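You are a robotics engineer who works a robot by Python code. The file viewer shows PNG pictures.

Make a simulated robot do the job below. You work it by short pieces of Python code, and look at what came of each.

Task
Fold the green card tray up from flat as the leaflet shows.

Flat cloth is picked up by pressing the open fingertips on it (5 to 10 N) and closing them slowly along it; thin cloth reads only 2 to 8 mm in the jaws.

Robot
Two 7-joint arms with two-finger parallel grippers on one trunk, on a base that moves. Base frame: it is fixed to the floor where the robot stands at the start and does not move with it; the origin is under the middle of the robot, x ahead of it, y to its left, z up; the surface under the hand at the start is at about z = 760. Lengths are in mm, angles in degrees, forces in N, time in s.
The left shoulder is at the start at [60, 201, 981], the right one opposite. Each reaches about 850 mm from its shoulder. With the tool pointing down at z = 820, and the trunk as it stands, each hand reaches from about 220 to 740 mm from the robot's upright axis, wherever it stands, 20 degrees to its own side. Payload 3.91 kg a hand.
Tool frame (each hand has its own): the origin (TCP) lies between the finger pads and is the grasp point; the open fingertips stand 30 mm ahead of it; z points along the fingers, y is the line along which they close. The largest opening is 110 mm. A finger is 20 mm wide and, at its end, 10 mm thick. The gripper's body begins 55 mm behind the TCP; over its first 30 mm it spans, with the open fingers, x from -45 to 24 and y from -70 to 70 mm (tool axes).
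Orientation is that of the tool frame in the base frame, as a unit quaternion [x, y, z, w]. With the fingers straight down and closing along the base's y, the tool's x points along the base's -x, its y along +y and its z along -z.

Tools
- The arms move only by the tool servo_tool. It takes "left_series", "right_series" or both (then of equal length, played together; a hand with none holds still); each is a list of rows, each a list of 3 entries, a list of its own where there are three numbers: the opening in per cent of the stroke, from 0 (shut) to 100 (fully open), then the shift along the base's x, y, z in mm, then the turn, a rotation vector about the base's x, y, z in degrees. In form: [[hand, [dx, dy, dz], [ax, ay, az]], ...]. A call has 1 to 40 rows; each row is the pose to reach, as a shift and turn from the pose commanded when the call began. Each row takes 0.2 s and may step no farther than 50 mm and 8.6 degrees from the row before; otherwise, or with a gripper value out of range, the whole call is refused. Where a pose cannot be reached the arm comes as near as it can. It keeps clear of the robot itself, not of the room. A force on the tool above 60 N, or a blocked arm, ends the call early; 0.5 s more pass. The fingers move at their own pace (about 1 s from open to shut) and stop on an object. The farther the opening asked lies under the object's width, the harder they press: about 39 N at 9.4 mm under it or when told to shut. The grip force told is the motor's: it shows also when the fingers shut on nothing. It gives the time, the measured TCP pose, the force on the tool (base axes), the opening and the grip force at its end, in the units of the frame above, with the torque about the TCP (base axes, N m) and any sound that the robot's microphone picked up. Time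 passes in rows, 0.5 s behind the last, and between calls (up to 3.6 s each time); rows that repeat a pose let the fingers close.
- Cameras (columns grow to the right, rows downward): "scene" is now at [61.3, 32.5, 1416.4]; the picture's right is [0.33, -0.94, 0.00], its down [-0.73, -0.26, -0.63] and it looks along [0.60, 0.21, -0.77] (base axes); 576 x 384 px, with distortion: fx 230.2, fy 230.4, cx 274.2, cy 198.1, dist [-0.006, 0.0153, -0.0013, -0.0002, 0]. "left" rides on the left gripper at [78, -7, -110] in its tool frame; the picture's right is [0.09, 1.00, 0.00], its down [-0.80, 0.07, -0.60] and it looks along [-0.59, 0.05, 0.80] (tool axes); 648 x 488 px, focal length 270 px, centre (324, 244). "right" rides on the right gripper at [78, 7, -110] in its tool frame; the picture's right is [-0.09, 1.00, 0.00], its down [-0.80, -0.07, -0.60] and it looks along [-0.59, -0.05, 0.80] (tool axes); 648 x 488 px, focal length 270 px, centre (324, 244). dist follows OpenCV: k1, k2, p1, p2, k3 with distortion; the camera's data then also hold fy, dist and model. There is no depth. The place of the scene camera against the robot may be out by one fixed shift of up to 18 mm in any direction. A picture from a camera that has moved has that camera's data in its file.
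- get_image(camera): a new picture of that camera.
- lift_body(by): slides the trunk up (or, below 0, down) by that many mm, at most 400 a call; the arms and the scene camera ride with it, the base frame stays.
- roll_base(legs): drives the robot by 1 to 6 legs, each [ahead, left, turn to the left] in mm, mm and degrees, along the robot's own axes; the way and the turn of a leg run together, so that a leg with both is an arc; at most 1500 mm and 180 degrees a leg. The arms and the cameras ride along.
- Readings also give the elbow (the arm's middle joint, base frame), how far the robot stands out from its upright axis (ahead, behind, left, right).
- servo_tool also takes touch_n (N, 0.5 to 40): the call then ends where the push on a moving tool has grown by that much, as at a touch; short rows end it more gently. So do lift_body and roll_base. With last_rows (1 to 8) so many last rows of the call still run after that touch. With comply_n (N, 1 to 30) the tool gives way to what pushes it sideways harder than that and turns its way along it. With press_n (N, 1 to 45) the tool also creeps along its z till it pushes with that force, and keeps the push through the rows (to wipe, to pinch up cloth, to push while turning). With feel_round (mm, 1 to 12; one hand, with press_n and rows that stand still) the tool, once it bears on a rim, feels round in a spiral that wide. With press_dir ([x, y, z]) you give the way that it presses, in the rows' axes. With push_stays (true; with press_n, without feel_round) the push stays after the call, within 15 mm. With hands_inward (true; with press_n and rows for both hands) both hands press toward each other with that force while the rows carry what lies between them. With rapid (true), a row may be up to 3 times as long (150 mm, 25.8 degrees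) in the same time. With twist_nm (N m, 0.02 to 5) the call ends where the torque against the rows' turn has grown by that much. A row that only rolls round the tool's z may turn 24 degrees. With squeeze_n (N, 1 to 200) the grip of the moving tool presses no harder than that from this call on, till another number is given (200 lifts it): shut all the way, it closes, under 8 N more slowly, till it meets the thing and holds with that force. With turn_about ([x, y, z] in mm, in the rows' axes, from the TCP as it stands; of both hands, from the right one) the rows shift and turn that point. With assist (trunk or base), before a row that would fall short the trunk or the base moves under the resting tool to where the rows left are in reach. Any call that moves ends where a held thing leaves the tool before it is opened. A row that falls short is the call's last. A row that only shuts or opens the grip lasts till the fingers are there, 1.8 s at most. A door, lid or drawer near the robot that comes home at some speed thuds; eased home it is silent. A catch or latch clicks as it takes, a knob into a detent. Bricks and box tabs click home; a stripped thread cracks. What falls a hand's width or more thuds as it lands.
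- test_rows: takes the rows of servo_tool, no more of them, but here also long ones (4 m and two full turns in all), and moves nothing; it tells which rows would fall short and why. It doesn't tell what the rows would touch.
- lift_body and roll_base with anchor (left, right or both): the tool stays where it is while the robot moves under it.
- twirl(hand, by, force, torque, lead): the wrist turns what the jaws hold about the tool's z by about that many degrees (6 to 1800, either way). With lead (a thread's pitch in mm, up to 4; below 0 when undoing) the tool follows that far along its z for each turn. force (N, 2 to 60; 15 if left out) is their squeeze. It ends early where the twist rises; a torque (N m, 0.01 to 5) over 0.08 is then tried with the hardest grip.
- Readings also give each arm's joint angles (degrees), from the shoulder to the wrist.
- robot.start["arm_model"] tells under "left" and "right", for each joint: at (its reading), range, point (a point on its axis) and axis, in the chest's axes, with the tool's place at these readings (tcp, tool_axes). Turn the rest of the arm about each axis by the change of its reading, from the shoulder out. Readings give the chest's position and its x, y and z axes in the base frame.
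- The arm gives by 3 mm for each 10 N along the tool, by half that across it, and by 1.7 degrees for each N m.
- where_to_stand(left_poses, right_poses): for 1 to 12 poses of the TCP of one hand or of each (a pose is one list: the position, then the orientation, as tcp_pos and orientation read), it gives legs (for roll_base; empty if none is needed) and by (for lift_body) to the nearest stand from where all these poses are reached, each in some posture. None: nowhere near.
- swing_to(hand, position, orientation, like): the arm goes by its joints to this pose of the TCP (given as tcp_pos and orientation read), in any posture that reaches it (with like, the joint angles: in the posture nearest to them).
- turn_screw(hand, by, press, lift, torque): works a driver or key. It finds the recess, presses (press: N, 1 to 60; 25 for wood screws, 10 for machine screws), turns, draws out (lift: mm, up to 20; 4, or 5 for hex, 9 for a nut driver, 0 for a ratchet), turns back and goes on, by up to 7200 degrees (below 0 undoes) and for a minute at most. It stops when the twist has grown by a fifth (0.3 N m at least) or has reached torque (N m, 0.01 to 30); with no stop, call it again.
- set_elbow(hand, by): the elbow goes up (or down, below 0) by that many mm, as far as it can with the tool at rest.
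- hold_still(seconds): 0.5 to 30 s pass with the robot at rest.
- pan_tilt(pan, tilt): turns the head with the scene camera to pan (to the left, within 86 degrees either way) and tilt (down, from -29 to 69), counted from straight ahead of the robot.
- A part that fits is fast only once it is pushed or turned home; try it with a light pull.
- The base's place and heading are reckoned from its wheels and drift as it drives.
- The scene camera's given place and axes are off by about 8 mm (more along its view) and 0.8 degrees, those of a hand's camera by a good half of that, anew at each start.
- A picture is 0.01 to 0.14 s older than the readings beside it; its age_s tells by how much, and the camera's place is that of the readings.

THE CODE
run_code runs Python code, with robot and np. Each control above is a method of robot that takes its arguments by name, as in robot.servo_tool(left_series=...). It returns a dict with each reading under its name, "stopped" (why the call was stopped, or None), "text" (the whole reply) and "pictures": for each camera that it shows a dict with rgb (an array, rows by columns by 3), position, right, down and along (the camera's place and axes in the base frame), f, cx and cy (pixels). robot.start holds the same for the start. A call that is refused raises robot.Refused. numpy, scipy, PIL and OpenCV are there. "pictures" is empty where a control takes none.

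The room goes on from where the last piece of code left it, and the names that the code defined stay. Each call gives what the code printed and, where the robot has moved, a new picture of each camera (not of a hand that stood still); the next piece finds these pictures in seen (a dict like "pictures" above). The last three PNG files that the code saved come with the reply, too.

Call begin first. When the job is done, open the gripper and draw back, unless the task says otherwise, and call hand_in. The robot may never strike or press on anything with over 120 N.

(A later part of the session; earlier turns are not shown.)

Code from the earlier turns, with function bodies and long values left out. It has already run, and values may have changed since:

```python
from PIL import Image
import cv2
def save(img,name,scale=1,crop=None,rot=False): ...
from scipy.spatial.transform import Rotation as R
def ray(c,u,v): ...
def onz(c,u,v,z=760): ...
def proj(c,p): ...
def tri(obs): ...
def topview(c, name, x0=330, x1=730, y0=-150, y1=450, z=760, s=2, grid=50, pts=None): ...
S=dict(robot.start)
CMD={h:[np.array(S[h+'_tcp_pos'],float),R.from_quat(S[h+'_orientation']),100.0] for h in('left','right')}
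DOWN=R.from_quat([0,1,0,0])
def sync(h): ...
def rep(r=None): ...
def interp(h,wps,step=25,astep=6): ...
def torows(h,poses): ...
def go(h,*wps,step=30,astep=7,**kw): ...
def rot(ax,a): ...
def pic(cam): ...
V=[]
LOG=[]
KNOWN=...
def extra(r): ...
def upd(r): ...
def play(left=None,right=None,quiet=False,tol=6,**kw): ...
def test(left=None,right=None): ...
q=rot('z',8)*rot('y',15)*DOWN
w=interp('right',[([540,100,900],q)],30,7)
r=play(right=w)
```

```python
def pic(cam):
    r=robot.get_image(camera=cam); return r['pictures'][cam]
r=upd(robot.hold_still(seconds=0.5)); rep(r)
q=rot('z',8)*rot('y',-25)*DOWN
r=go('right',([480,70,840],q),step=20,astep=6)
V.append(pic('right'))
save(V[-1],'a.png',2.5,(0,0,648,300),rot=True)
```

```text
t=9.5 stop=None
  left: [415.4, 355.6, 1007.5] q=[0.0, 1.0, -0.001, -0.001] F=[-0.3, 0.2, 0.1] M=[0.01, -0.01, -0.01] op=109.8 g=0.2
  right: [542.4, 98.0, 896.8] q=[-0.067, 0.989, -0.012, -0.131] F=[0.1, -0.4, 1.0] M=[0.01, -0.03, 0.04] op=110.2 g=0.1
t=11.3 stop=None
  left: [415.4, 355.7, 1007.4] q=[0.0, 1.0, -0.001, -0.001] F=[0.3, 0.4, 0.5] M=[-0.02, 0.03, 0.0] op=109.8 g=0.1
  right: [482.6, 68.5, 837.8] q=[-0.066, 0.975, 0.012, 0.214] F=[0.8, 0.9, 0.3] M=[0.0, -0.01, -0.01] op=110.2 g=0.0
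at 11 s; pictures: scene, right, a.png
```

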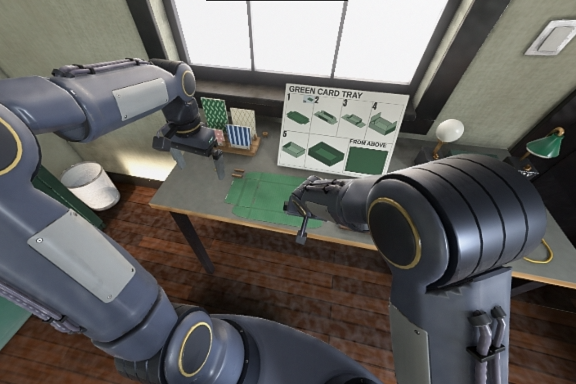

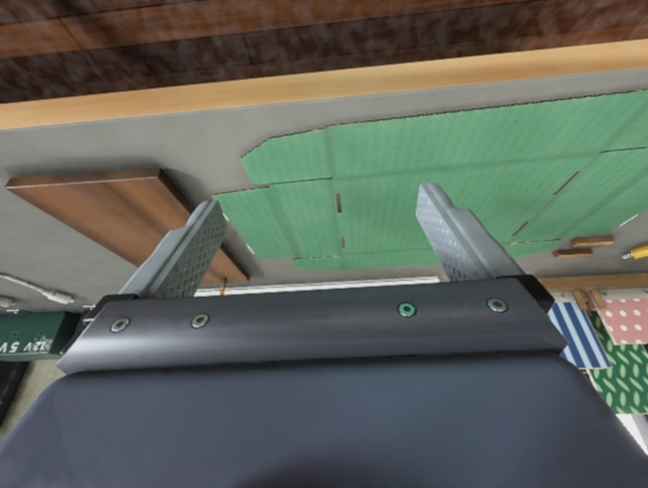

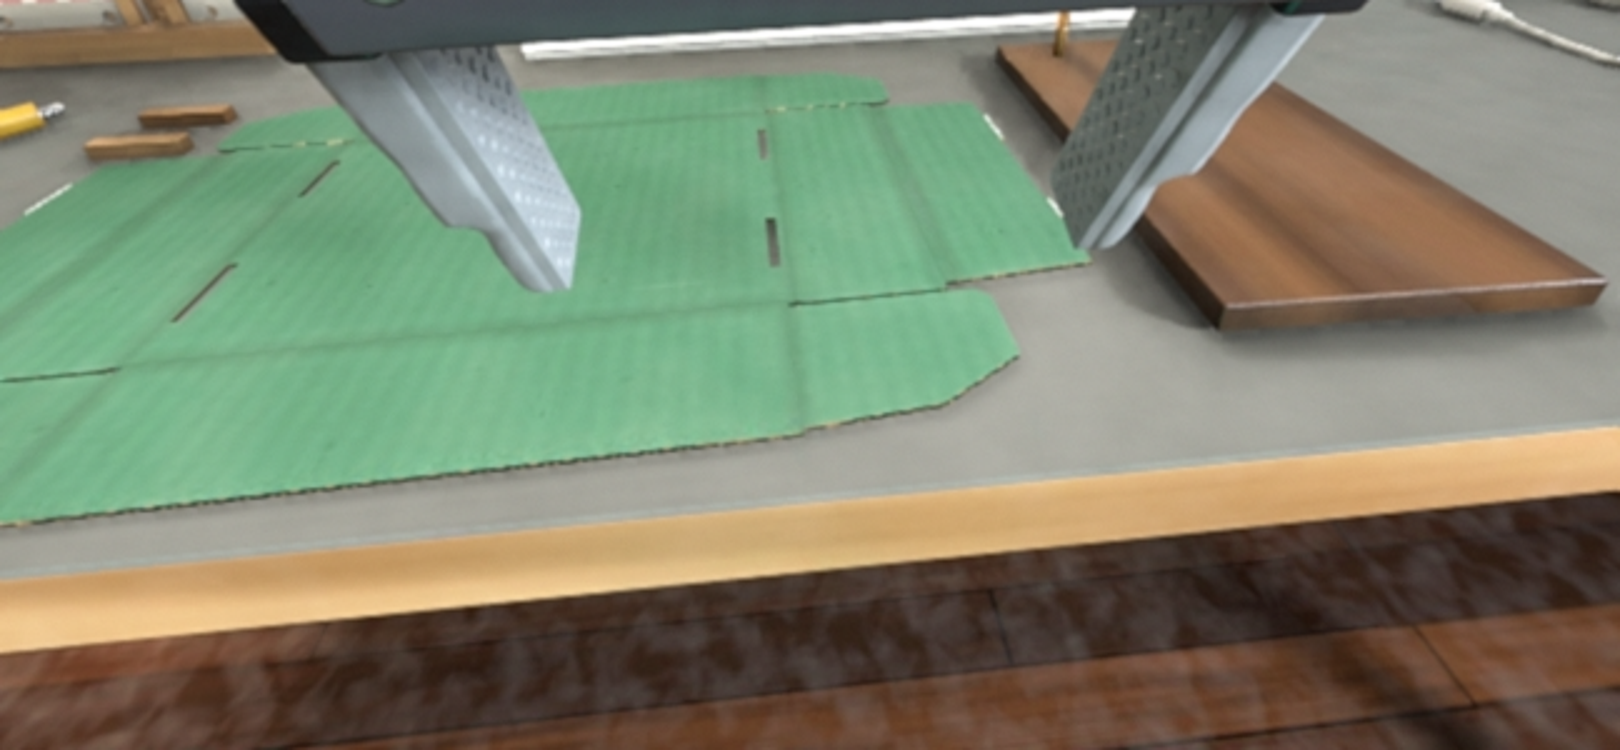

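```python
r=upd(robot.hold_still(seconds=0.5)); sync('right'); sync('left')
r=go('right',([470,30,920],rot('z',0)*DOWN),([430,-170,1000],DOWN),step=30,astep=6)
r=upd(robot.roll_base(legs=[[45,108,8]])); print(r['text'])
```

```text
t=15.5 stop=None
  left: [415.5, 355.0, 1007.6] q=[0.0, 1.0, -0.001, -0.001] F=[0.2, 0.1, 0.2] M=[0.0, 0.01, -0.01] op=109.8 g=0.1
  right: [428.6, -171.9, 1000.3] q=[-0.002, 1.0, 0.001, 0.001] F=[-0.2, 0.7, 0.2] M=[0.0, 0.0, 0.0] op=110.2 g=0.1
t: 17.1
left_tcp_pos: [399.6, 520.4, 1008.2]
left_orientation: [-0.071, 0.998, -0.001, -0.001]
left_ft_force: [-0.4, 0.1, 0.1]
left_moment: [0.04, -0.01, -0.02]
left_opening: 109.8
left_grip_force: 0.0
left_joint angles: [7.7, 9.2, -2.9, 91.9, -19.8, 76.0, -6.2]
left_elbow: [103.6, 446.6, 1292.1]
right_tcp_pos: [485.0, 1.2, 1001.6]
right_orientation: [-0.071, 0.997, 0.001, 0.0]
right_ft_force: [-0.1, -0.4, -0.3]
right_moment: [0.02, 0.07, 0.01]
right_opening: 110.2
right_grip_force: 0.0
right_joint angles: [-28.2, 16.6, -15.1, 96.8, -15.9, 72.4, 18.9]
right_elbow: [217.7, -137.2, 1301.6]
trunk travel left (down, up): [-424.0, 166.0]
robot x, y, heading: [38.0, 109.5, 7.9]
stands out: [476.0, 287.0, 426.0, 334.0]
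chest position: [37.5, 112.7, 980.8]
chest axes: [[0.9901, 0.14, -0.0016], [-0.14, 0.9901, -0.0007], [0.0015, 0.0009, 1.0]]
head pan, tilt: [19.4, 50.7]
at 17 s; pictures: scene, right, left
```

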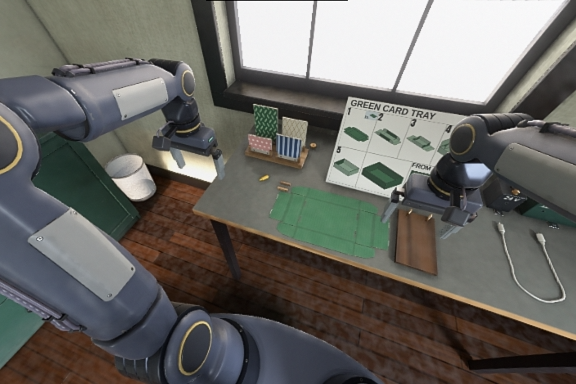

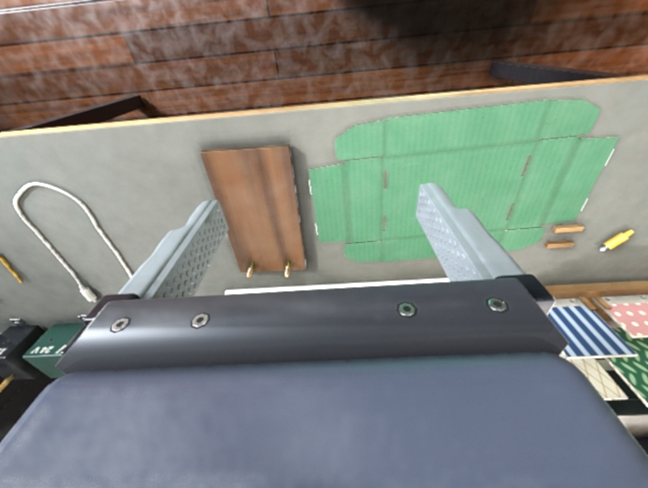

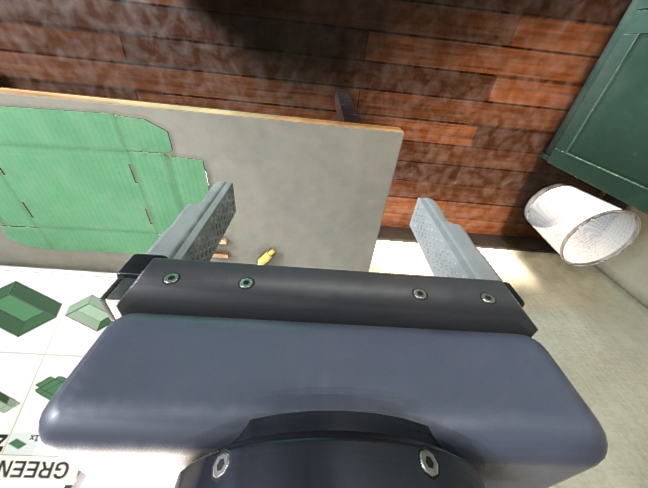

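```python
r=upd(robot.pan_tilt(pan=0,tilt=52)); r=upd(robot.hold_still(seconds=0.5)); sync('right'); sync('left')
C0=np.array([570.,186,760]); TH=8.5
def W(u,v,z):  # card frame -> base
    c,s=np.cos(np.radians(TH)),np.sin(np.radians(TH))
    return C0+np.array([c*u-s*v,s*u+c*v,z])
def Cf(p):
    d=np.array(p,float)-C0; c,s=np.cos(np.radians(TH)),np.sin(np.radians(TH))
    return np.array([c*d[0]+s*d[1],-s*d[0]+c*d[1],d[2]])
def Q(yaw=0,ru=0,rv=0):  # yaw first, then tilt about card u, then about card v
    return rot('z',TH)*rot('y',rv)*rot('x',ru)*rot('z',yaw)*DOWN
wl=interp('left',[(W(0,150,150),Q(-90))],25,6); wr=interp('right',[(W(0,-150,150),Q(90))],25,6)
test(wl,wr)
r=play(wl,wr)
OBS=[]
def snap(h):
    r=robot.get_image(camera=h); c=r['pictures'][h]
    rr=upd(robot.hold_still(seconds=0.5)) if False else None
    c['hand']=h; return c
OBS+= [snap('left'),snap('right')]
print(r['text'])
```

```text
every row is in reach
t=23.0 stop=None
  left: [547.4, 333.3, 909.2] q=[0.654, 0.757, -0.001, -0.001] F=[-0.4, -0.8, 0.1] M=[0.03, 0.01, 0.01] op=109.8 g=0.1
  right: [593.2, 36.2, 907.3] q=[0.757, -0.653, 0.0, 0.002] F=[-0.4, -0.2, 0.8] M=[-0.02, 0.03, 0.05] op=110.2 g=0.0
t: 23.0
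left_tcp_pos: [547.4, 333.3, 909.2]
left_orientation: [0.654, 0.757, -0.001, -0.001]
left_ft_force: [-0.4, -0.8, 0.1]
left_moment: [0.03, 0.01, 0.01]
left_opening: 109.8
left_grip_force: 0.1
left_joint angles: [-2.1, 39.7, 14.8, 80.4, -31.0, 69.3, -62.2]
left_elbow: [271.6, 427.4, 1222.2]
right_tcp_pos: [593.2, 36.2, 907.3]
right_orientation: [0.757, -0.653, 0.0, 0.002]
right_ft_force: [-0.4, -0.2, 0.8]
right_moment: [-0.02, 0.03, 0.05]
right_opening: 110.2
right_grip_force: 0.0
right_joint angles: [-9.8, 39.5, 2.1, 79.6, -23.0, 66.9, -68.7]
right_elbow: [341.6, -104.8, 1237.1]
left joints allow a turn about the tool's z of: [120.0, -290.0]
right joints allow a turn about the tool's z of: [290.0, -120.0]
trunk travel left (down, up): [-424.0, 166.0]
robot x, y, heading: [38.0, 109.3, 7.9]
stands out: [611.0, 287.0, 358.0, 325.0]
chest position: [39.3, 111.5, 979.7]
chest axes: [[0.9902, 0.1397, -0.0024], [-0.1397, 0.9902, -0.0001], [0.0024, 0.0004, 1.0]]
head pan, tilt: [0.1, 51.9]
at 23 s; pictures: scene, right, left
```

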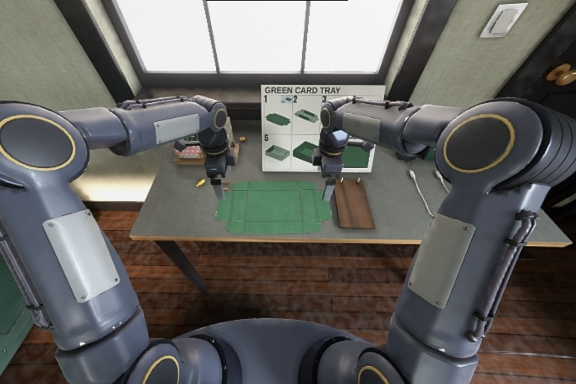

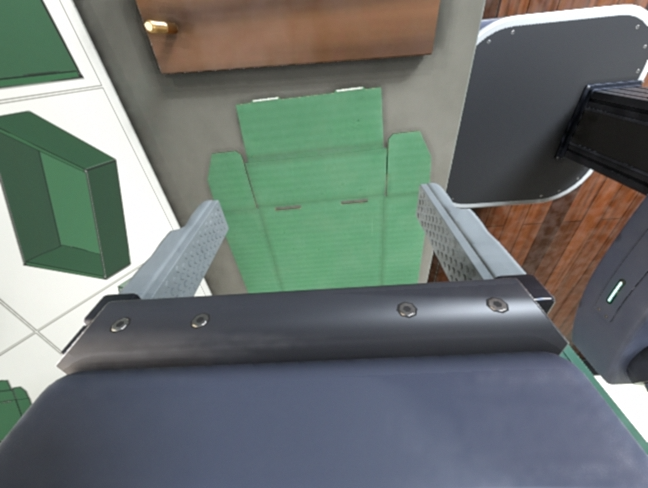

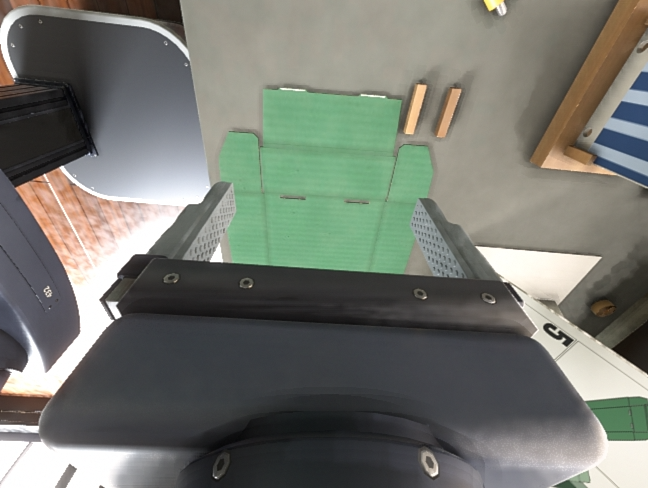

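```python
def both(l,r,step=25,astep=6,**kw):
    return play(interp('left',l,step,astep) if l else None,interp('right',r,step,astep) if r else None,**kw)
def settle(s=0.5):
    return upd(robot.hold_still(seconds=s))
def snap(h):
    c=robot.get_image(camera=h)['pictures'][h]; c['hand']=h
    c['tp']=np.array(S[h+'_tcp_pos']); c['tq']=np.array(S[h+'_orientation']); return c
OBS=[]
settle(); OBS+=[snap('left'),snap('right')]
for (u,v,z,dy,t) in [(0,130,75,0,0),(-10,170,70,0,25),(0,120,110,25,0),(-30,130,100,-25,10),(-20,210,120,0,30)]:
    both([(W(u,v,z),Q(-90+dy,-t))],[(W(u,-v,z),Q(90-dy,t))],quiet=True)
    settle(); OBS+=[snap('left'),snap('right')]
def mont(cs,name,cols=3,s=0.8,crop=(0,0,648,310)):
    x0,y0,x1,y1=crop
    ims=[cv2.resize(np.ascontiguousarray((c['rgb'] if isinstance(c,dict) else c)[y0:y1,x0:x1]).astype(np.uint8),None,fx=s,fy=s,interpolation=cv2.INTER_CUBIC) for c in cs]
    while len(ims)%cols: ims.append(ims[0]*0)
    Image.fromarray(np.vstack([np.hstack(ims[i:i+cols]) for i in range(0,len(ims),cols)])).save(name)
mont(OBS[0::2],'a.png');mont(OBS[1::2],'b.png')
```

```text
at 34 s; pictures: scene, right, left, a.png, b.png
```

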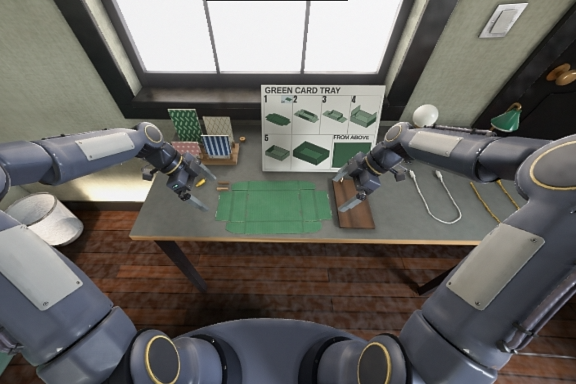

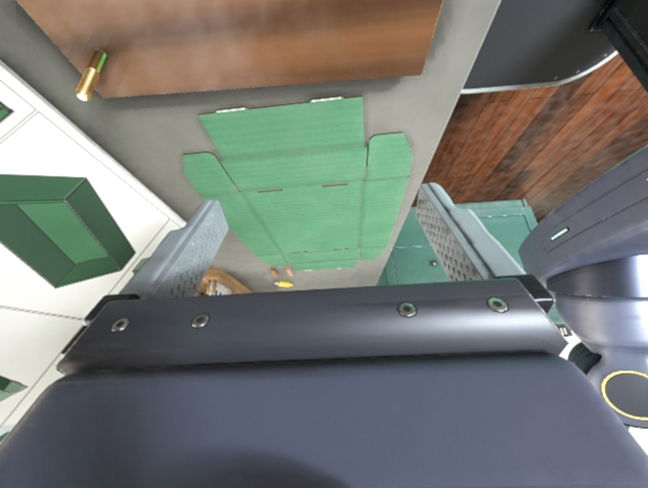

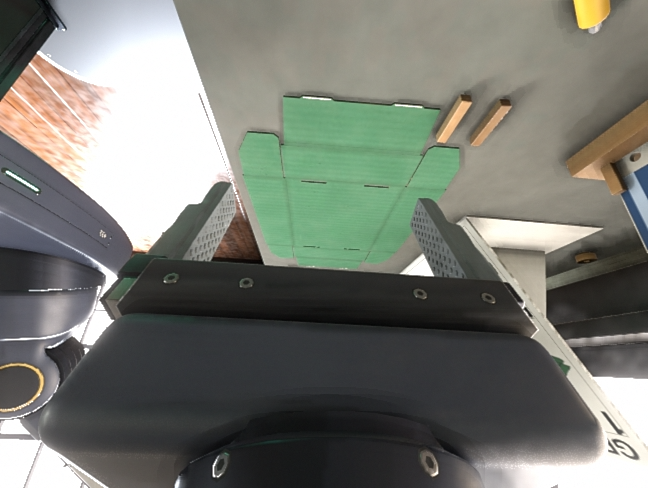

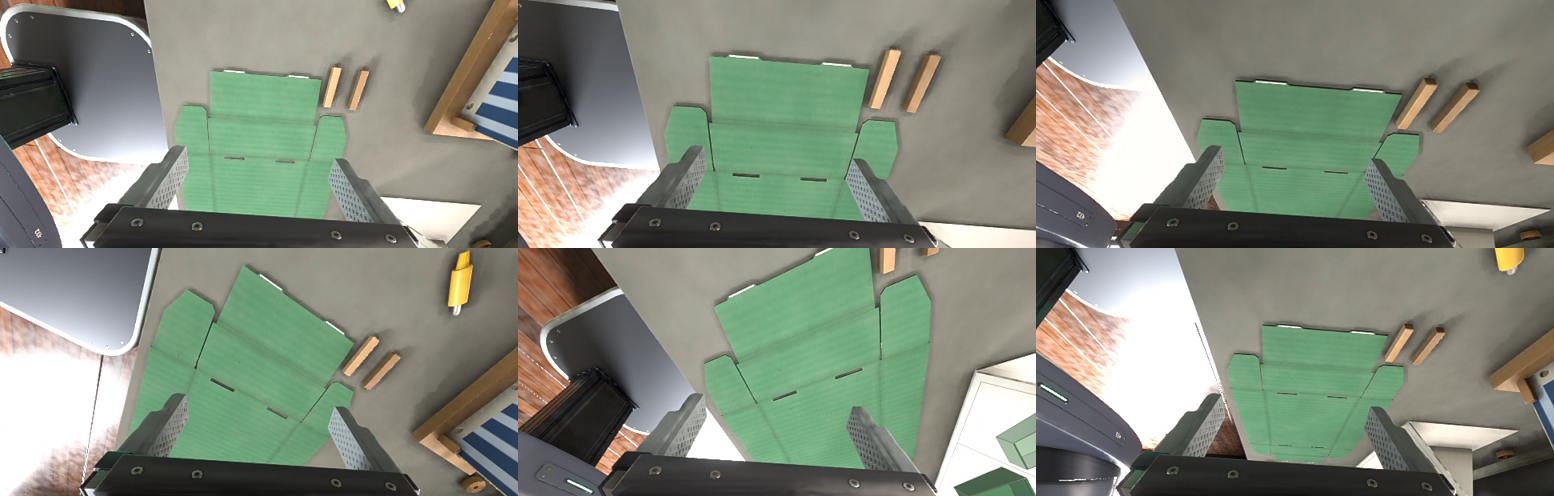

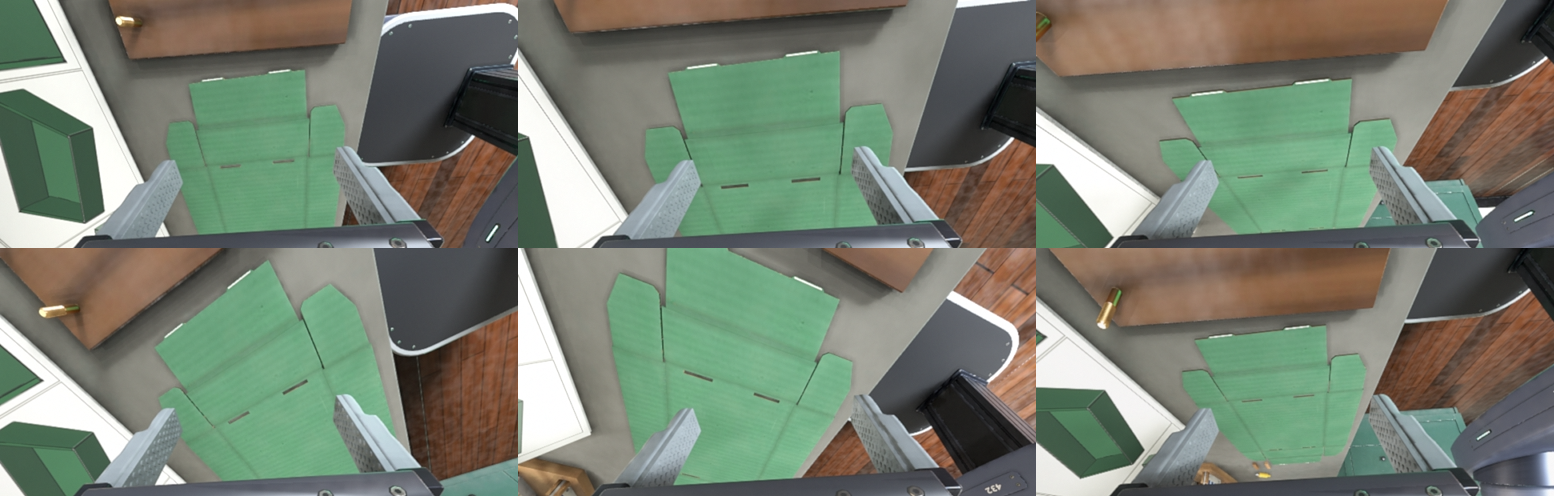

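```python
from scipy.optimize import least_squares
from scipy import ndimage as ndi
def cview(c,u0=-130,u1=130,v0=-220,v1=220,z=1.5,s=3):
    us=np.arange(u1,u0,-1/s); vs=np.arange(v1,v0,-1/s)
    U,Vv=np.meshgrid(us,vs,indexing='ij')
    cs,sn=np.cos(np.radians(TH)),np.sin(np.radians(TH))
    Pw=np.stack([C0[0]+cs*U-sn*Vv,C0[1]+sn*U+cs*Vv,np.full(U.shape,C0[2]+z)],-1).reshape(-1,3)
    uv=proj(c,Pw).astype(np.float32)
    bad=((Pw-c['position'])@c['along'])<5; uv[bad]=-10
    im=cv2.remap(np.ascontiguousarray(c['rgb']).astype(np.uint8),uv[:,0].reshape(U.shape),uv[:,1].reshape(U.shape),cv2.INTER_CUBIC)
    return im,U,Vv
def findmark(c,u,v,kind):
    im,U,Vv=cview(c,u-24,u+24,v-16,v+16,s=4)
    if (im.sum(2)==0).any(): return None
    f=im.astype(float)
    if kind=='slot':
        g=f[...,1]-(f[...,0]+f[...,2])/2; m=np.median(g); w=np.clip((m-g)/m-0.3,0,None)
    else:
        g=f.min(2); m=np.percentile(g,75); w=np.clip((g-m)/(g.max()-m+1e-6)-0.4,0,None)
    lab,n=ndi.label(w>0)
    if n==0: return None
    k=1+np.argmax(ndi.sum(w,lab,range(1,n+1))); w=w*(lab==k)
    du=np.ptp(U[lab==k]); dv=np.ptp(Vv[lab==k])
    if not(17<du<33 and dv<9): return None
    uu=(U[lab==k].max()+U[lab==k].min())/2; vv=(w*Vv).sum()/w.sum()
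    return proj(c,W(uu,vv,1.5))[0],(uu,vv,du)
MK={('slot',a,b):(33.5*a,91*b) for a in(-1,1) for b in(-1,1)}; MK.update({('tab',a,b):(35.5*a,197*b) for a in(-1,1) for b in(-1,1)})
D=[]
for i,c in enumerate(OBS):
    out=[]
    for k,(u,v) in MK.items():
        if (k[2]>0)!=(c['hand']=='left'): continue
        m=findmark(c,u,v,k[0])
        if m: D.append((i,k,m[0])); out.append((k,np.round(m[1],1).tolist()))
    print(i,c['hand'],out)
```

```text
0 left [(('slot', -1, 1), [-28.8, 95.6, 27.5]), (('slot', 1, 1), [38.9, 96.6, 27.8]), (('tab', -1, 1), [-30.4, 194.7, 20.8]), (('tab', 1, 1), [37.5, 195.8, 20.5])]
1 right [(('slot', -1, -1), [-26.5, -94.1, 28.5]), (('slot', 1, -1), [43.8, -93.0, 27.5]), (('tab', -1, -1), [-24.8, -198.0, 21.5]), (('tab', 1, -1), [46.0, -196.9, 22.0])]
2 left [(('slot', -1, 1), [-29.8, 96.1, 26.5]), (('slot', 1, 1), [36.9, 97.3, 26.8]), (('tab', -1, 1), [-31.4, 193.8, 20.2]), (('tab', 1, 1), [35.4, 194.9, 20.2])]
3 right [(('slot', -1, -1), [-28.6, -92.6, 28.2]), (('slot', 1, -1), [42.8, -91.6, 28.5]), (('tab', -1, -1), [-26.9, -197.4, 21.8]), (('tab', 1, -1), [44.5, -196.2, 22.0])]
4 left [(('slot', -1, 1), [-29.4, 98.3, 25.8]), (('slot', 1, 1), [36.9, 99.4, 25.8]), (('tab', -1, 1), [-30.8, 195.1, 20.0]), (('tab', 1, 1), [35.5, 196.1, 20.0])]
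5 right [(('slot', -1, -1), [-26.8, -95.5, 27.5]), (('slot', 1, -1), [43.2, -94.5, 27.0]), (('tab', -1, -1), [-25.0, -198.0, 21.5]), (('tab', 1, -1), [45.8, -196.8, 21.5])]
6 left [(('slot', -1, 1), [-31.4, 96.4, 26.8]), (('slot', 1, 1), [35.6, 97.6, 27.2]), (('tab', 1, 1), [34.2, 195.9, 20.5])]
7 right [(('slot', -1, -1), [-29.6, -93.7, 28.2]), (('slot', 1, -1), [41.8, -92.8, 28.5]), (('tab', 1, -1), [43.6, -197.4, 21.8])]
8 left [(('slot', -1, 1), [-29.2, 95.6, 26.5]), (('slot', 1, 1), [37.4, 96.7, 26.8])]
9 right [(('slot', -1, -1), [-25.6, -91.3, 28.2]), (('slot', 1, -1), [44.4, -90.2, 26.2])]
10 left [(('slot', -1, 1), [-31.0, 98.5, 26.0]), (('slot', 1, 1), [35.6, 99.6, 26.2]), (('tab', -1, 1), [-32.4, 195.6, 20.2]), (('tab', 1, 1), [34.5, 196.7, 20.0])]
11 right [(('slot', -1, -1), [-27.1, -95.1, 27.2]), (('slot', 1, -1), [43.2, -94.2, 27.0]), (('tab', -1, -1), [-25.4, -197.5, 21.8]), (('tab', 1, -1), [45.4, -196.4, 21.8])]
at 34 s; pictures: none, as the robot has not moved
```

```python
def meas(h): return np.array(S[h+'_tcp_pos'],float)
def mq(h): return R.from_quat(S[h+'_orientation'])
def tip(h,loc=(0,0,30)): return meas(h)+mq(h).apply(loc)
def F(h): return np.array(S[h+'_ft_force'],float)
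def rel(h,d,n=1,hold=0,g=None,**kw):
    p,q,g0=CMD[h]; g=g0 if g is None else g
    w=[(p+np.array(d,float)*(i+1)/n,q,g) for i in range(n)]; w+=[w[-1]]*hold
    return play(**{h:w},quiet=True,**kw)
def probe(h,d,dist=20,f=3,stp=1.0):
    d=np.array(d,float); d/=np.linalg.norm(d)
    p,q,g=CMD[h]; n=int(dist/stp)
    r=upd(robot.servo_tool(**{h+'_series':[[g,list(d*stp*(i+1)),[0,0,0]] for i in range(n)]},touch_n=f))
    st=r['stopped']; settle(); sync(h)
    print(h,'probe',st,'tip',Cf(tip(h)),'F',F(h))
    return st
both([(W(0,60,50),Q(-90),0)],[(W(0,-170,110),Q(90),0)],quiet=True)
settle(1.0); print(Cf(tip('left')),F('left'))
probe('left',[0,0,-1],30,3)
for i in range(4):
    rel('left',[0,0,-0.7],1,3); print(Cf(CMD['left'][0]),Cf(tip('left')),F('left'))
print(S['text'])
```

```text
[-2.6 59.8 20.7] [-0.3  0.2  0.3]
  !! ["stopped in row 21 (left hand): the force on the tool changed by as much as was asked; the commanded pose now lies on the row's line, as far along as the tool got"]
left probe stopped in row 21 (left hand): the force on the tool changed by as much as was asked; the commanded pose now lies on the row's line, as far along as the tool got tip [-2.1 58.3  3.1] F [-0.9  0.4 -1. ]
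[-2.2 58.3 32.4] [-2.1 58.6  2.9] [ 0.5 -0.8  2.6]
[-2.2 58.3 31.7] [-2.2 58.7  2.9] [ 0.9 -1.2  1.3]
[-2.2 58.3 31. ] [-2.2 58.8  2.8] [0.1 0.5 4.8]
[-2.2 58.3 30.3] [-2.2 58.7  2.8] [-1.7  0.6  8.5]
t: 45.6
left_tcp_pos: [559.1, 243.7, 792.8]
left_orientation: [0.653, 0.757, 0.001, 0.0]
left_ft_force: [-1.7, 0.6, 8.5]
left_mean force: [-2.68, 0.17, 7.2]
left_moment: [0.02, 0.05, -0.02]
left_opening: 0.0
left_grip_force: 21.3
left_joint angles: [-11.1, 55.4, 8.6, 80.9, -33.0, 54.7, -51.4]
left_elbow: [336.4, 370.6, 1178.3]
right_tcp_pos: [596.0, 16.7, 868.8]
right_orientation: [0.758, -0.653, -0.001, -0.003]
right_ft_force: [-0.3, -0.9, 0.1]
right_mean force: [0.23, 0.21, 0.02]
right_moment: [0.01, 0.0, 0.0]
right_opening: 0.0
right_grip_force: 21.1
right_joint angles: [-6.4, 41.0, 1.3, 83.0, -23.8, 60.5, -70.5]
right_elbow: [351.9, -111.8, 1226.0]
left joints allow a turn about the tool's z of: [130.0, -280.0]
trunk travel left (down, up): [-423.0, 167.0]
robot x, y, heading: [37.9, 109.3, 7.9]
stands out: [595.0, 287.0, 287.0, 334.0]
chest position: [38.9, 111.1, 979.3]
chest axes: [[0.9902, 0.1397, -0.0019], [-0.1397, 0.9902, 0.0003], [0.002, 0.0, 1.0]]
head pan, tilt: [0.1, 51.9]
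at 46 s; pictures: scene, right, left
```

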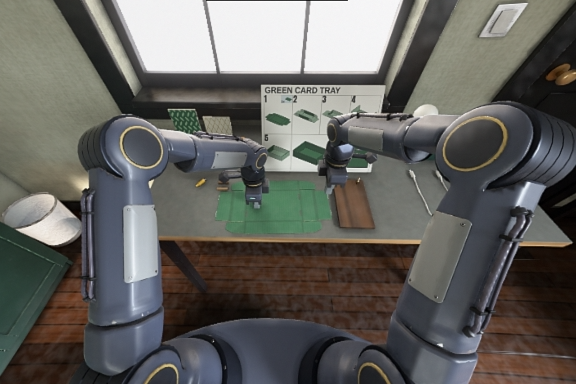

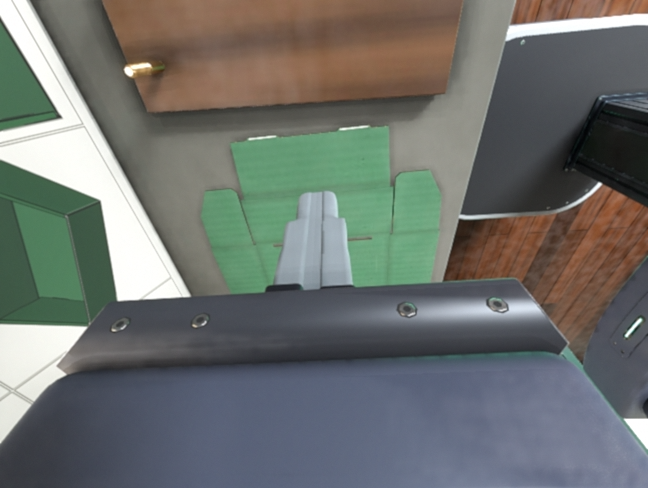

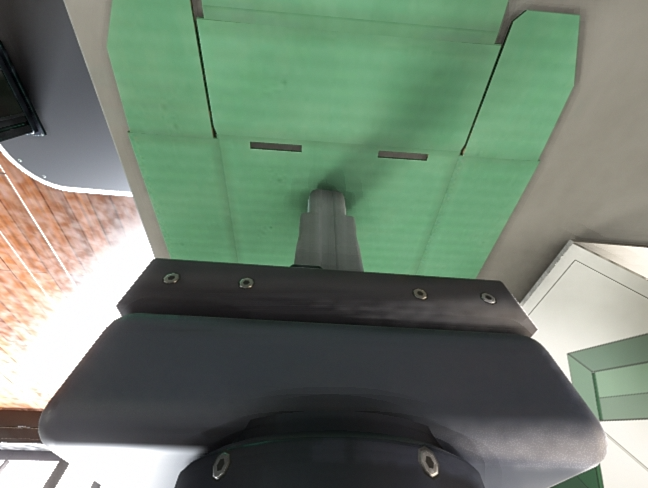

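```python
OBS.append(snap('left'))
def Fm(h): return np.array(S.get(h+'_mean force',S[h+'_ft_force']),float)
def touchz(h,dist=30):
    probe(h,[0,0,-1],dist,3)
    for i in range(2):
        rel(h,[0,0,-1.0],1,4); print('   ',Cf(CMD[h][0]),Cf(tip(h)),Fm(h))
go('left',(W(0,60,55),),(W(-88,182,55),),(W(-88,182,42),),quiet=True)
touchz('left')
go('left',(W(-88,182,70),),(W(0,190,110),),quiet=True)
go('right',(W(-85,-180,80),),(W(-85,-180,45),),quiet=True)
touchz('right')
go('right',(W(-85,-180,70),),(W(5,-55,60),),(W(5,-55,45),),quiet=True)
touchz('right')
OBS.append(snap('right'))
go('right',(W(5,-55,60),),quiet=True)
```

```text
!! ["stopped in row 14 (left hand): the force on the tool changed by as much as was asked; the commanded pose now lies on the row's line, as far along as the tool got"]
left probe stopped in row 14 (left hand): the force on the tool changed by as much as was asked; the commanded pose now lies on the row's line, as far along as the tool got tip [-87.1 181.7   0.6] F [-1.  -0.3  1.1]
    [-87.  181.7  29.6] [-86.9 183.   -0.9] [-1.  -0.4  1.6]
    [-87.  181.7  28.6] [-86.9 183.1  -0.9] [-2.7 -0.4  5.2]
  !! ["stopped in row 17 (right hand): the force on the tool changed by as much as was asked; the commanded pose now lies on the row's line, as far along as the tool got"]
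right probe stopped in row 17 (right hand): the force on the tool changed by as much as was asked; the commanded pose now lies on the row's line, as far along as the tool got tip [ -84.9 -181.9    0.3] F [ 1.  -0.2  0.7]
    [ -85.  -182.    29.3] [ -85.  -181.8   -0.1] [ 0.5 -0.1  1.2]
    [ -85.  -182.    28.3] [ -85.  -181.8   -0.1] [ 0.5 -0.3  4.7]
  !! ["stopped in row 16 (right hand): the force on the tool changed by as much as was asked; the commanded pose now lies on the row's line, as far along as the tool got"]
right probe stopped in row 16 (right hand): the force on the tool changed by as much as was asked; the commanded pose now lies on the row's line, as far along as the tool got tip [  3.4 -54.5   2.7] F [0.  0.3 1.1]
    [  3.4 -54.7  31.7] [  3.3 -54.9   2.5] [-0.4  0.7  1.5]
    [  3.4 -54.7  30.7] [  3.3 -54.9   2.5] [-0.5  1.3  3.9]
at 74 s; pictures: scene, right, left
```

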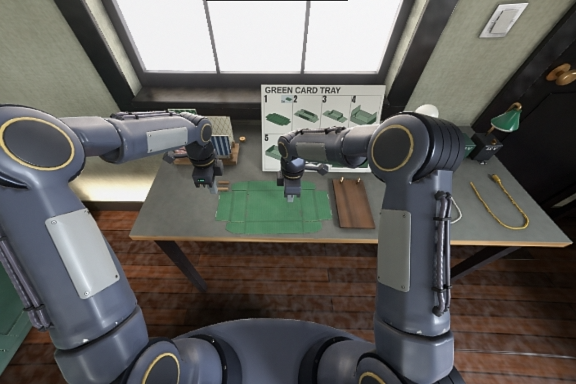

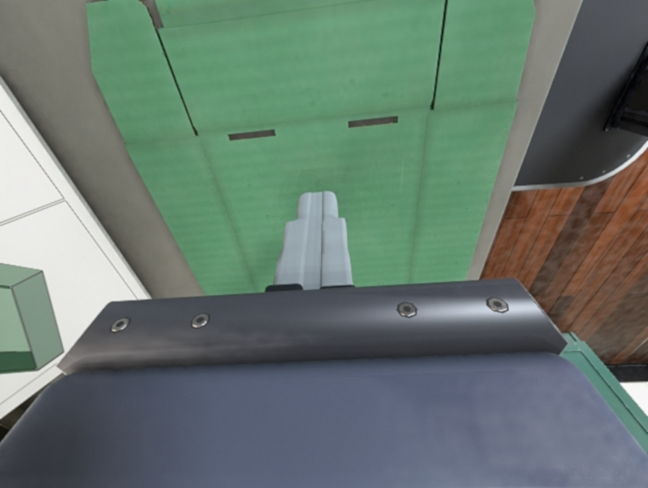

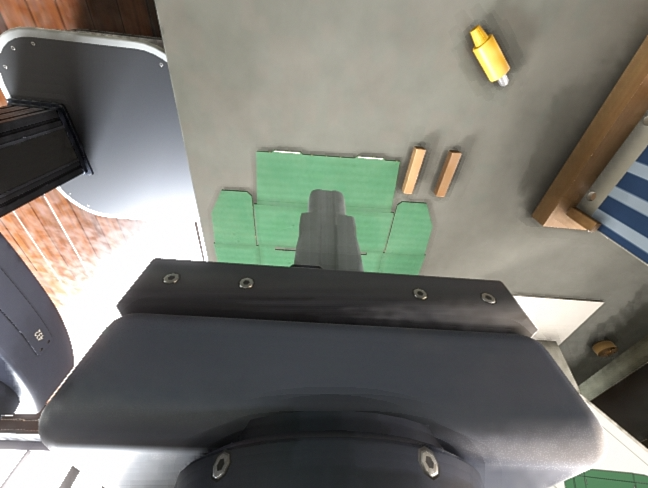

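```python
for i in (12,13):
    c=OBS[i]
    for k,(u,v) in MK.items():
        if (k[2]>0)!=(c['hand']=='left') or k[0]!='slot': continue
        m=findmark(c,u+4,v+2*k[2],k[0]); print(i,k,m)
        if m: D.append((i,k,m[0]))
def corr(c,x):
    M=np.stack([c['right'],c['down'],c['along']],1)
    M2=M@R.from_rotvec(np.radians(x[3:6])).as_matrix()
    d=dict(c); d['position']=np.array(c['position'])+M@x[:3]; d['right'],d['down'],d['along']=M2.T
    d['f']=c['f']*(1+x[6]/100); return d
def res(x):
    cl={'left':x[:7],'right':x[7:14]}; cu,cv,th,su,sv,tu,tv,dz=x[14:22]; out=[]
    for i,k,px in D:
        a,b=(su*k[1],sv*k[2]) if k[0]=='slot' else (tu*k[1],tv*k[2])
        t=np.radians(th); p=W(cu+a*np.cos(t)-b*np.sin(t),cv+a*np.sin(t)+b*np.cos(t),2.5+dz)
        out+=list((proj(corr(OBS[i],cl[OBS[i]['hand']]),p)[0]-px)/0.7)
    for h in cl: out+=list(cl[h][:3]/4)+list(cl[h][3:6]/0.5)+[cl[h][6]/0.7]
    out.append(dz/0.7)
    return np.array(out)
x0=np.r_[np.zeros(14),5,0,0,34,94,34,196,0]
sol=least_squares(res,x0,loss='soft_l1'); x=sol.x
np.set_printoptions(precision=2)
print(x[:7],x[7:14],x[14:]); rr=res(x)[:2*len(D)].reshape(-1,2)*0.7; print(np.sqrt((rr**2).mean()),np.abs(rr).max())
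CAL={'left':x[:7].copy(),'right':x[7:14].copy()}
C0=W(x[14],x[15],0); TH+=x[16]; print(C0,TH)
def cc(c,h=None): return corr(c,CAL[h or c['hand']])
def cv_save(c,name,u0=-130,u1=130,v0=-220,v1=220,z=2.5,s=3,g=20):
    im,U,Vv=cview(c,u0,u1,v0,v1,z,s)
    for u in np.arange(np.ceil(u0/g)*g,u1,g):
        cv2.putText(im,str(int(u)),(2,int((u1-u)*s)+4),0,0.4,(255,255,0),1)
        for v in np.arange(np.ceil(v0/g)*g,v1,g): cv2.drawMarker(im,(int(round((v1-v)*s)),int(round((u1-u)*s))),(255,0,0),cv2.MARKER_CROSS,5,1)
    for v in np.arange(np.ceil(v0/g)*g,v1,g): cv2.putText(im,str(int(v)),(int((v1-v)*s)-10,12),0,0.4,(255,255,0),1)
    if name: Image.fromarray(im).save(name)
    return im
cv_save(cc(OBS[2]),'a.png',v0=40,v1=260,s=4);cv_save(cc(OBS[3]),'b.png',v0=-260,v1=-40,s=4)
np.set_printoptions(precision=1)
```

```text
12 ('slot', -1, 1) (array([275.5, 146.3]), (np.float64(-29.625), np.float64(95.51027319094398), np.float64(26.25)))
12 ('slot', 1, 1) (array([402.4, 155. ]), (np.float64(35.75), np.float64(96.62518491524568), np.float64(26.5)))
13 ('slot', -1, -1) (array([379. , 135.1]), (np.float64(-27.25), np.float64(-92.43976556186468), np.float64(29.0)))
13 ('slot', 1, -1) (array([237.7, 149.8]), (np.float64(44.875), np.float64(-91.403675649349), np.float64(28.75)))
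[-0.84  6.   -9.45 -0.08 -0.29  0.16  0.01] [ 3.72  0.77  4.33 -0.46 -0.08  0.25 -0.3 ] [  3.86   1.1    0.71  35.28  90.    35.23 193.39  -0.62]
0.9366711350550169 3.8181020546088864
[573.66 187.66 760.  ] 9.214746659583314
at 74 s; pictures: a.png, b.png
```

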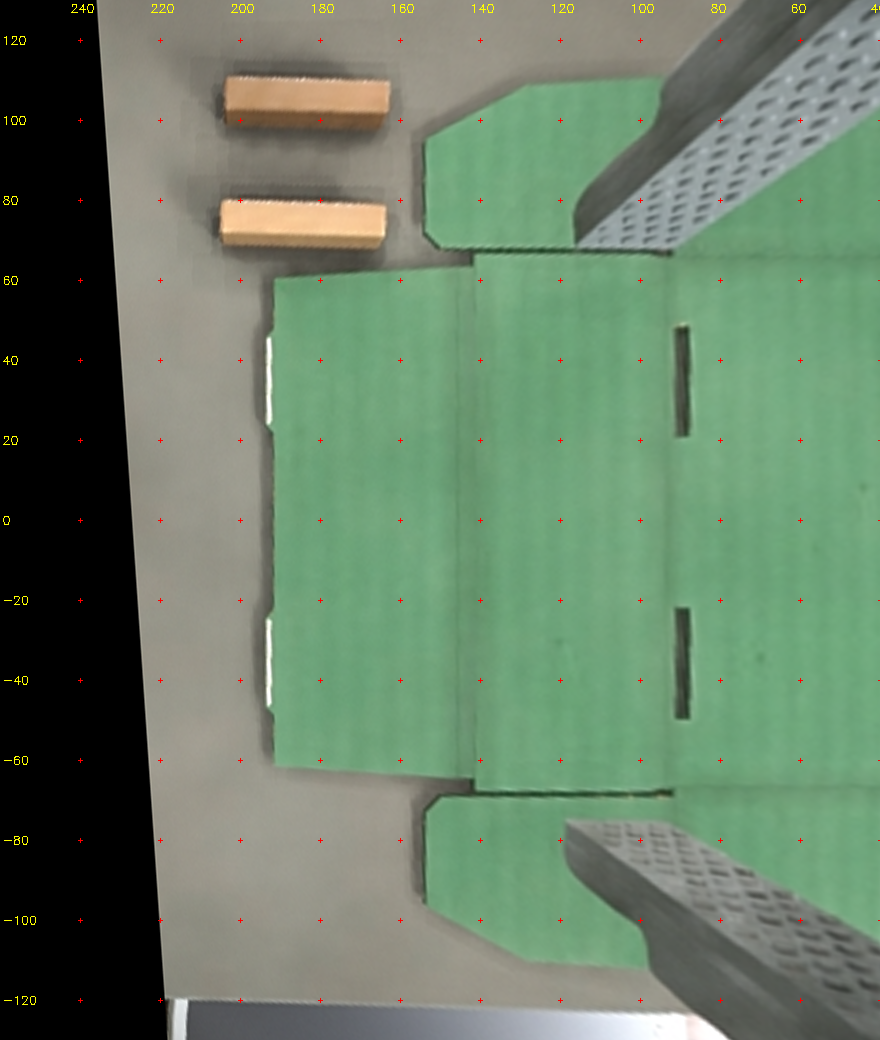

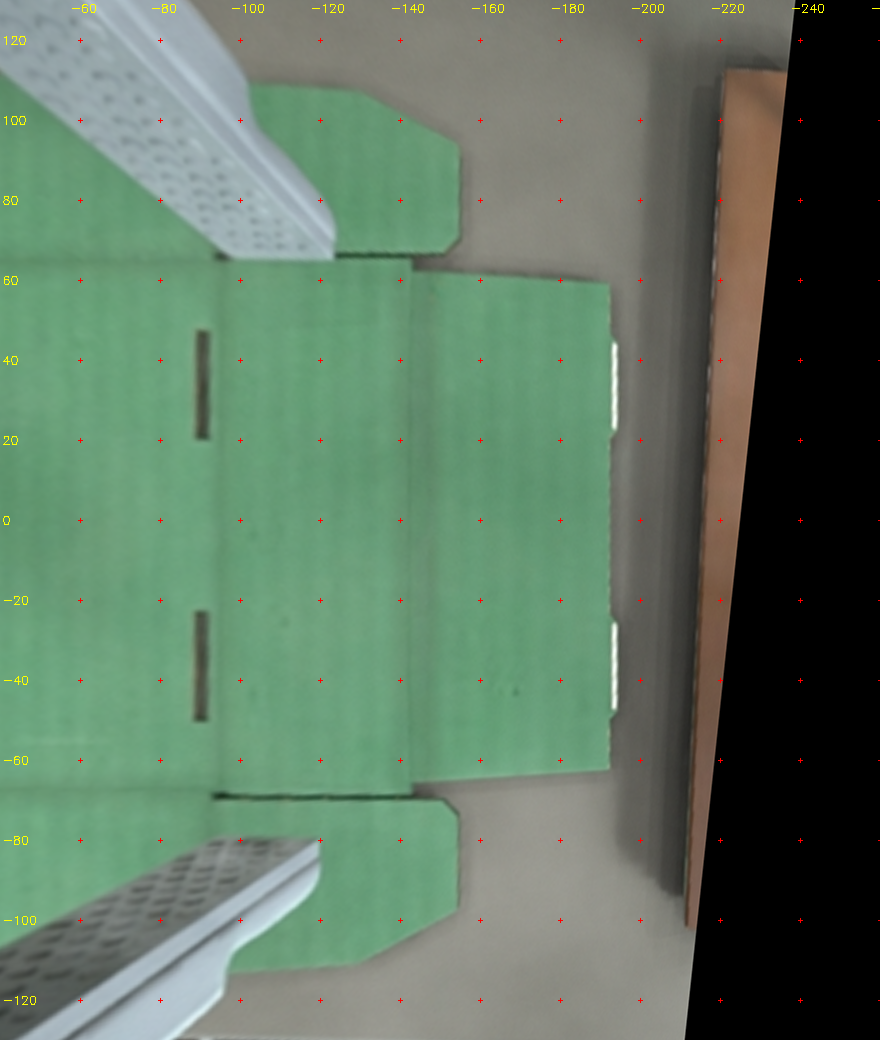

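```python
def PT(uvz,q,loc=(0,0,30)): return W(*uvz)-q.apply(loc)
def Dv(u,v,z): return W(u,v,z)-W(0,0,0)
def Fc(h): return Cf(Fm(h)+C0)
settle(); sync('left'); sync('right')
qL=Q(0,0,-35); qR=Q(90,0,2.5)
go('right',(W(20,-90,100),),(PT((122,-20,40),qR,(0,-12,30)),qR,22),quiet=True)
print(qR.apply([0,1,0]))
wl=interp('left',[(W(-30,130,120),Q(-30,0,-15),70),(PT((-10,5,50),qL,(10,0,30)),qL,70),(PT((-10,5,15),qL,(10,0,30)),qL,70)],20,6)
test(left=wl)
```

```text
[-1.  -0.2  0. ]
every row is in reach
at 76 s; pictures: scene, right
```

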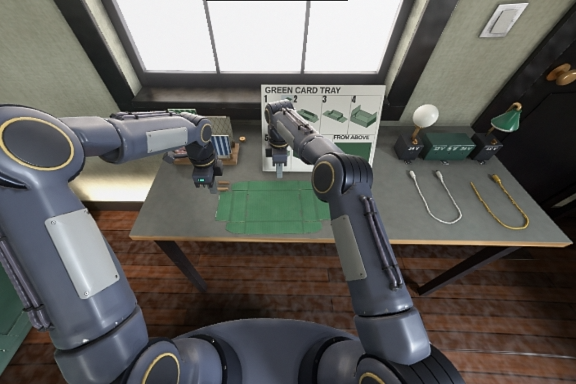

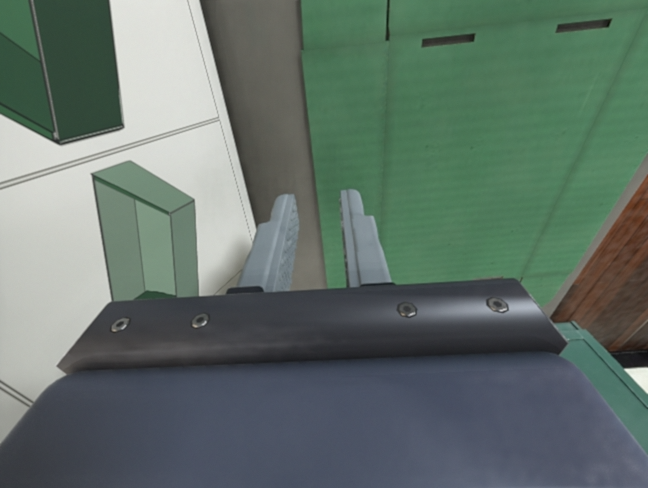

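```python
qR=Q(90,0,3.5); GR=58; LR=(0,-GR*1.1/2,30)
go('right',(PT((120,-15,30),qR,LR),qR,GR),quiet=True)
r=play(left=wl)
settle(); print(Cf(tip('left',(10,0,30))))
probe('left',[0,0,-1],25,3)
print(Cf(tip('left',(10,0,30))))
```

```text
t=81.3 stop=None
  left: [555.3, 188.9, 804.1] q=[-0.077, 0.95, 0.024, 0.302] F=[-0.7, 0.0, 0.1] M=[-0.01, -0.01, -0.01] op=76.3 g=0.0
  right: [667.6, 184.5, 821.3] q=[0.763, -0.646, -0.019, 0.025] F=[-0.3, -0.4, 0.1] M=[0.0, 0.03, -0.02] op=64.0 g=0.0
[-9.1  4.3 14. ]
  !! ["stopped in row 15 (left hand): the force on the tool changed by as much as was asked; the commanded pose now lies on the row's line, as far along as the tool got"]
left probe stopped in row 15 (left hand): the force on the tool changed by as much as was asked; the commanded pose now lies on the row's line, as far along as the tool got tip [-2.5  5.   7.5] F [ 0.   0.1 -0.5]
[-10.7   5.    1.7]
at 86 s; pictures: scene, right, left
```

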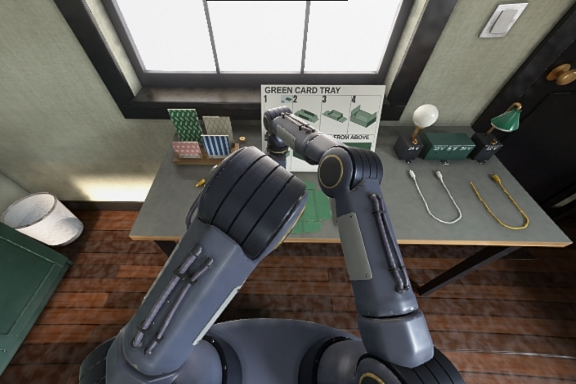

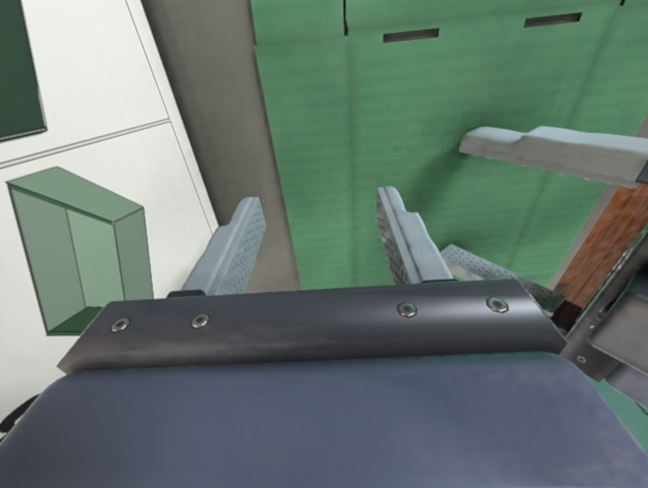

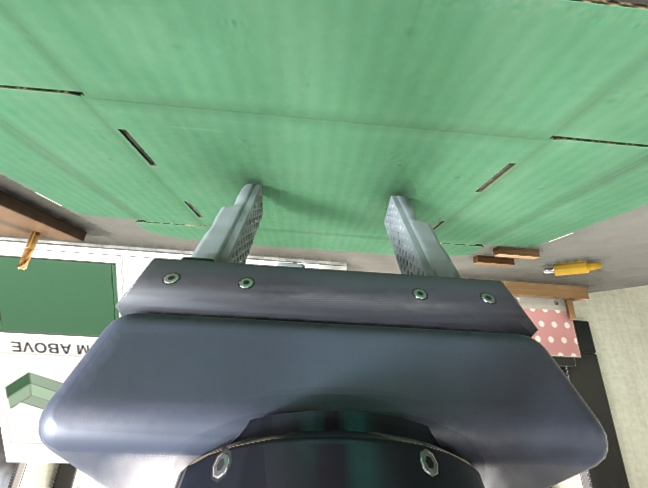

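```python
def st(h,loc=(0,0,30)): print('  ',h,'cmd',Cf(CMD[h][0]+CMD[h][1].apply(loc)),'tip',Cf(tip(h,loc)),'F',Fc(h),'M',S[h+'_moment'])
for i in range(8):
    rel('left',[0,0,-1.0],1,2); 
    if Fm('left')[2]>17: break
st('left',(10,0,30))
go('right',(PT((119,-15,10),qR,LR),),quiet=True)
probe('right',[0,0,-1],20,3); st('right',LR); st('left',(10,0,30))
for i in range(2):
    rel('right',[0,0,-0.6],1,3); st('right',LR)
```

```text
!! pose error left 6.736467917239721
t=90.7 stop=None
  left: [555.2, 188.5, 791.4] q=[-0.076, 0.949, 0.025, 0.306] F=[-1.3, 2.6, 14.2] M=[0.1, -0.09, -0.03] op=76.3 g=0.0
  right: [667.2, 184.6, 821.5] q=[0.763, -0.646, -0.018, 0.025] F=[0.4, 0.9, -0.2] M=[0.0, 0.01, -0.01] op=64.0 g=0.2
Traceback (most recent call last):
  File "code19", line 4, in <module>
    rel('left',[0,0,-1.0],1,2);
    ~~~^^^^^^^^^^^^^^^^^^^^^^^
  File "code14", line 9, in rel
    return play(**{h:w},quiet=True,**kw)
  File "code7", line 28, in play
    rep(r); raise RuntimeError('pose error')
            ^^^^^^^^^^^^^^^^^^^^^^^^^^^^^^^^
RuntimeError: pose error
at 91 s; pictures: scene
```

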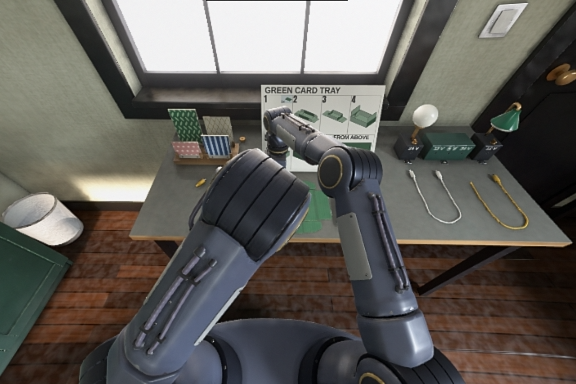

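```python
play.__defaults__=(None,None,False,14)
rel('left',[0,0,-1.5],1,2); st('left',(10,0,30))
go('right',(PT((119,-15,10),qR,LR),),quiet=True)
probe('right',[0,0,-1],20,3); st('right',LR); st('left',(10,0,30))
for i in range(2):
    rel('right',[0,0,-0.6],1,3); st('right',LR)
```

```text
left cmd [-10.7   5.   -6.8] tip [-8.6  3.8  1.1] F [-1.9  2.7 18.9] M [0.12, -0.11, -0.01]
  !! ["stopped in row 12 (right hand): the force on the tool changed by as much as was asked; the commanded pose now lies on the row's line, as far along as the tool got"]
right probe stopped in row 12 (right hand): the force on the tool changed by as much as was asked; the commanded pose now lies on the row's line, as far along as the tool got tip [ 88.  -17.4   2.9] F [ 0.7  0.1 -0.2]
   right cmd [119.8 -17.2   0.9] tip [119.8 -17.2   0.9] F [-0.3  0.   0.1] M [0.01, 0.0, 0.02]
   left cmd [-10.7   5.   -6.8] tip [-7.7  3.8  1.7] F [0.3 0.3 3. ] M [0.04, -0.04, 0.01]
   right cmd [119.8 -17.2   0.3] tip [122.1 -16.7   1.2] F [-0.4  0.4  0.6] M [0.0, -0.04, -0.04]
   right cmd [119.8 -17.2  -0.3] tip [122.1 -16.7   1.1] F [-0.2  0.3  1.1] M [-0.01, -0.06, -0.01]
at 97 s; pictures: scene, right
```

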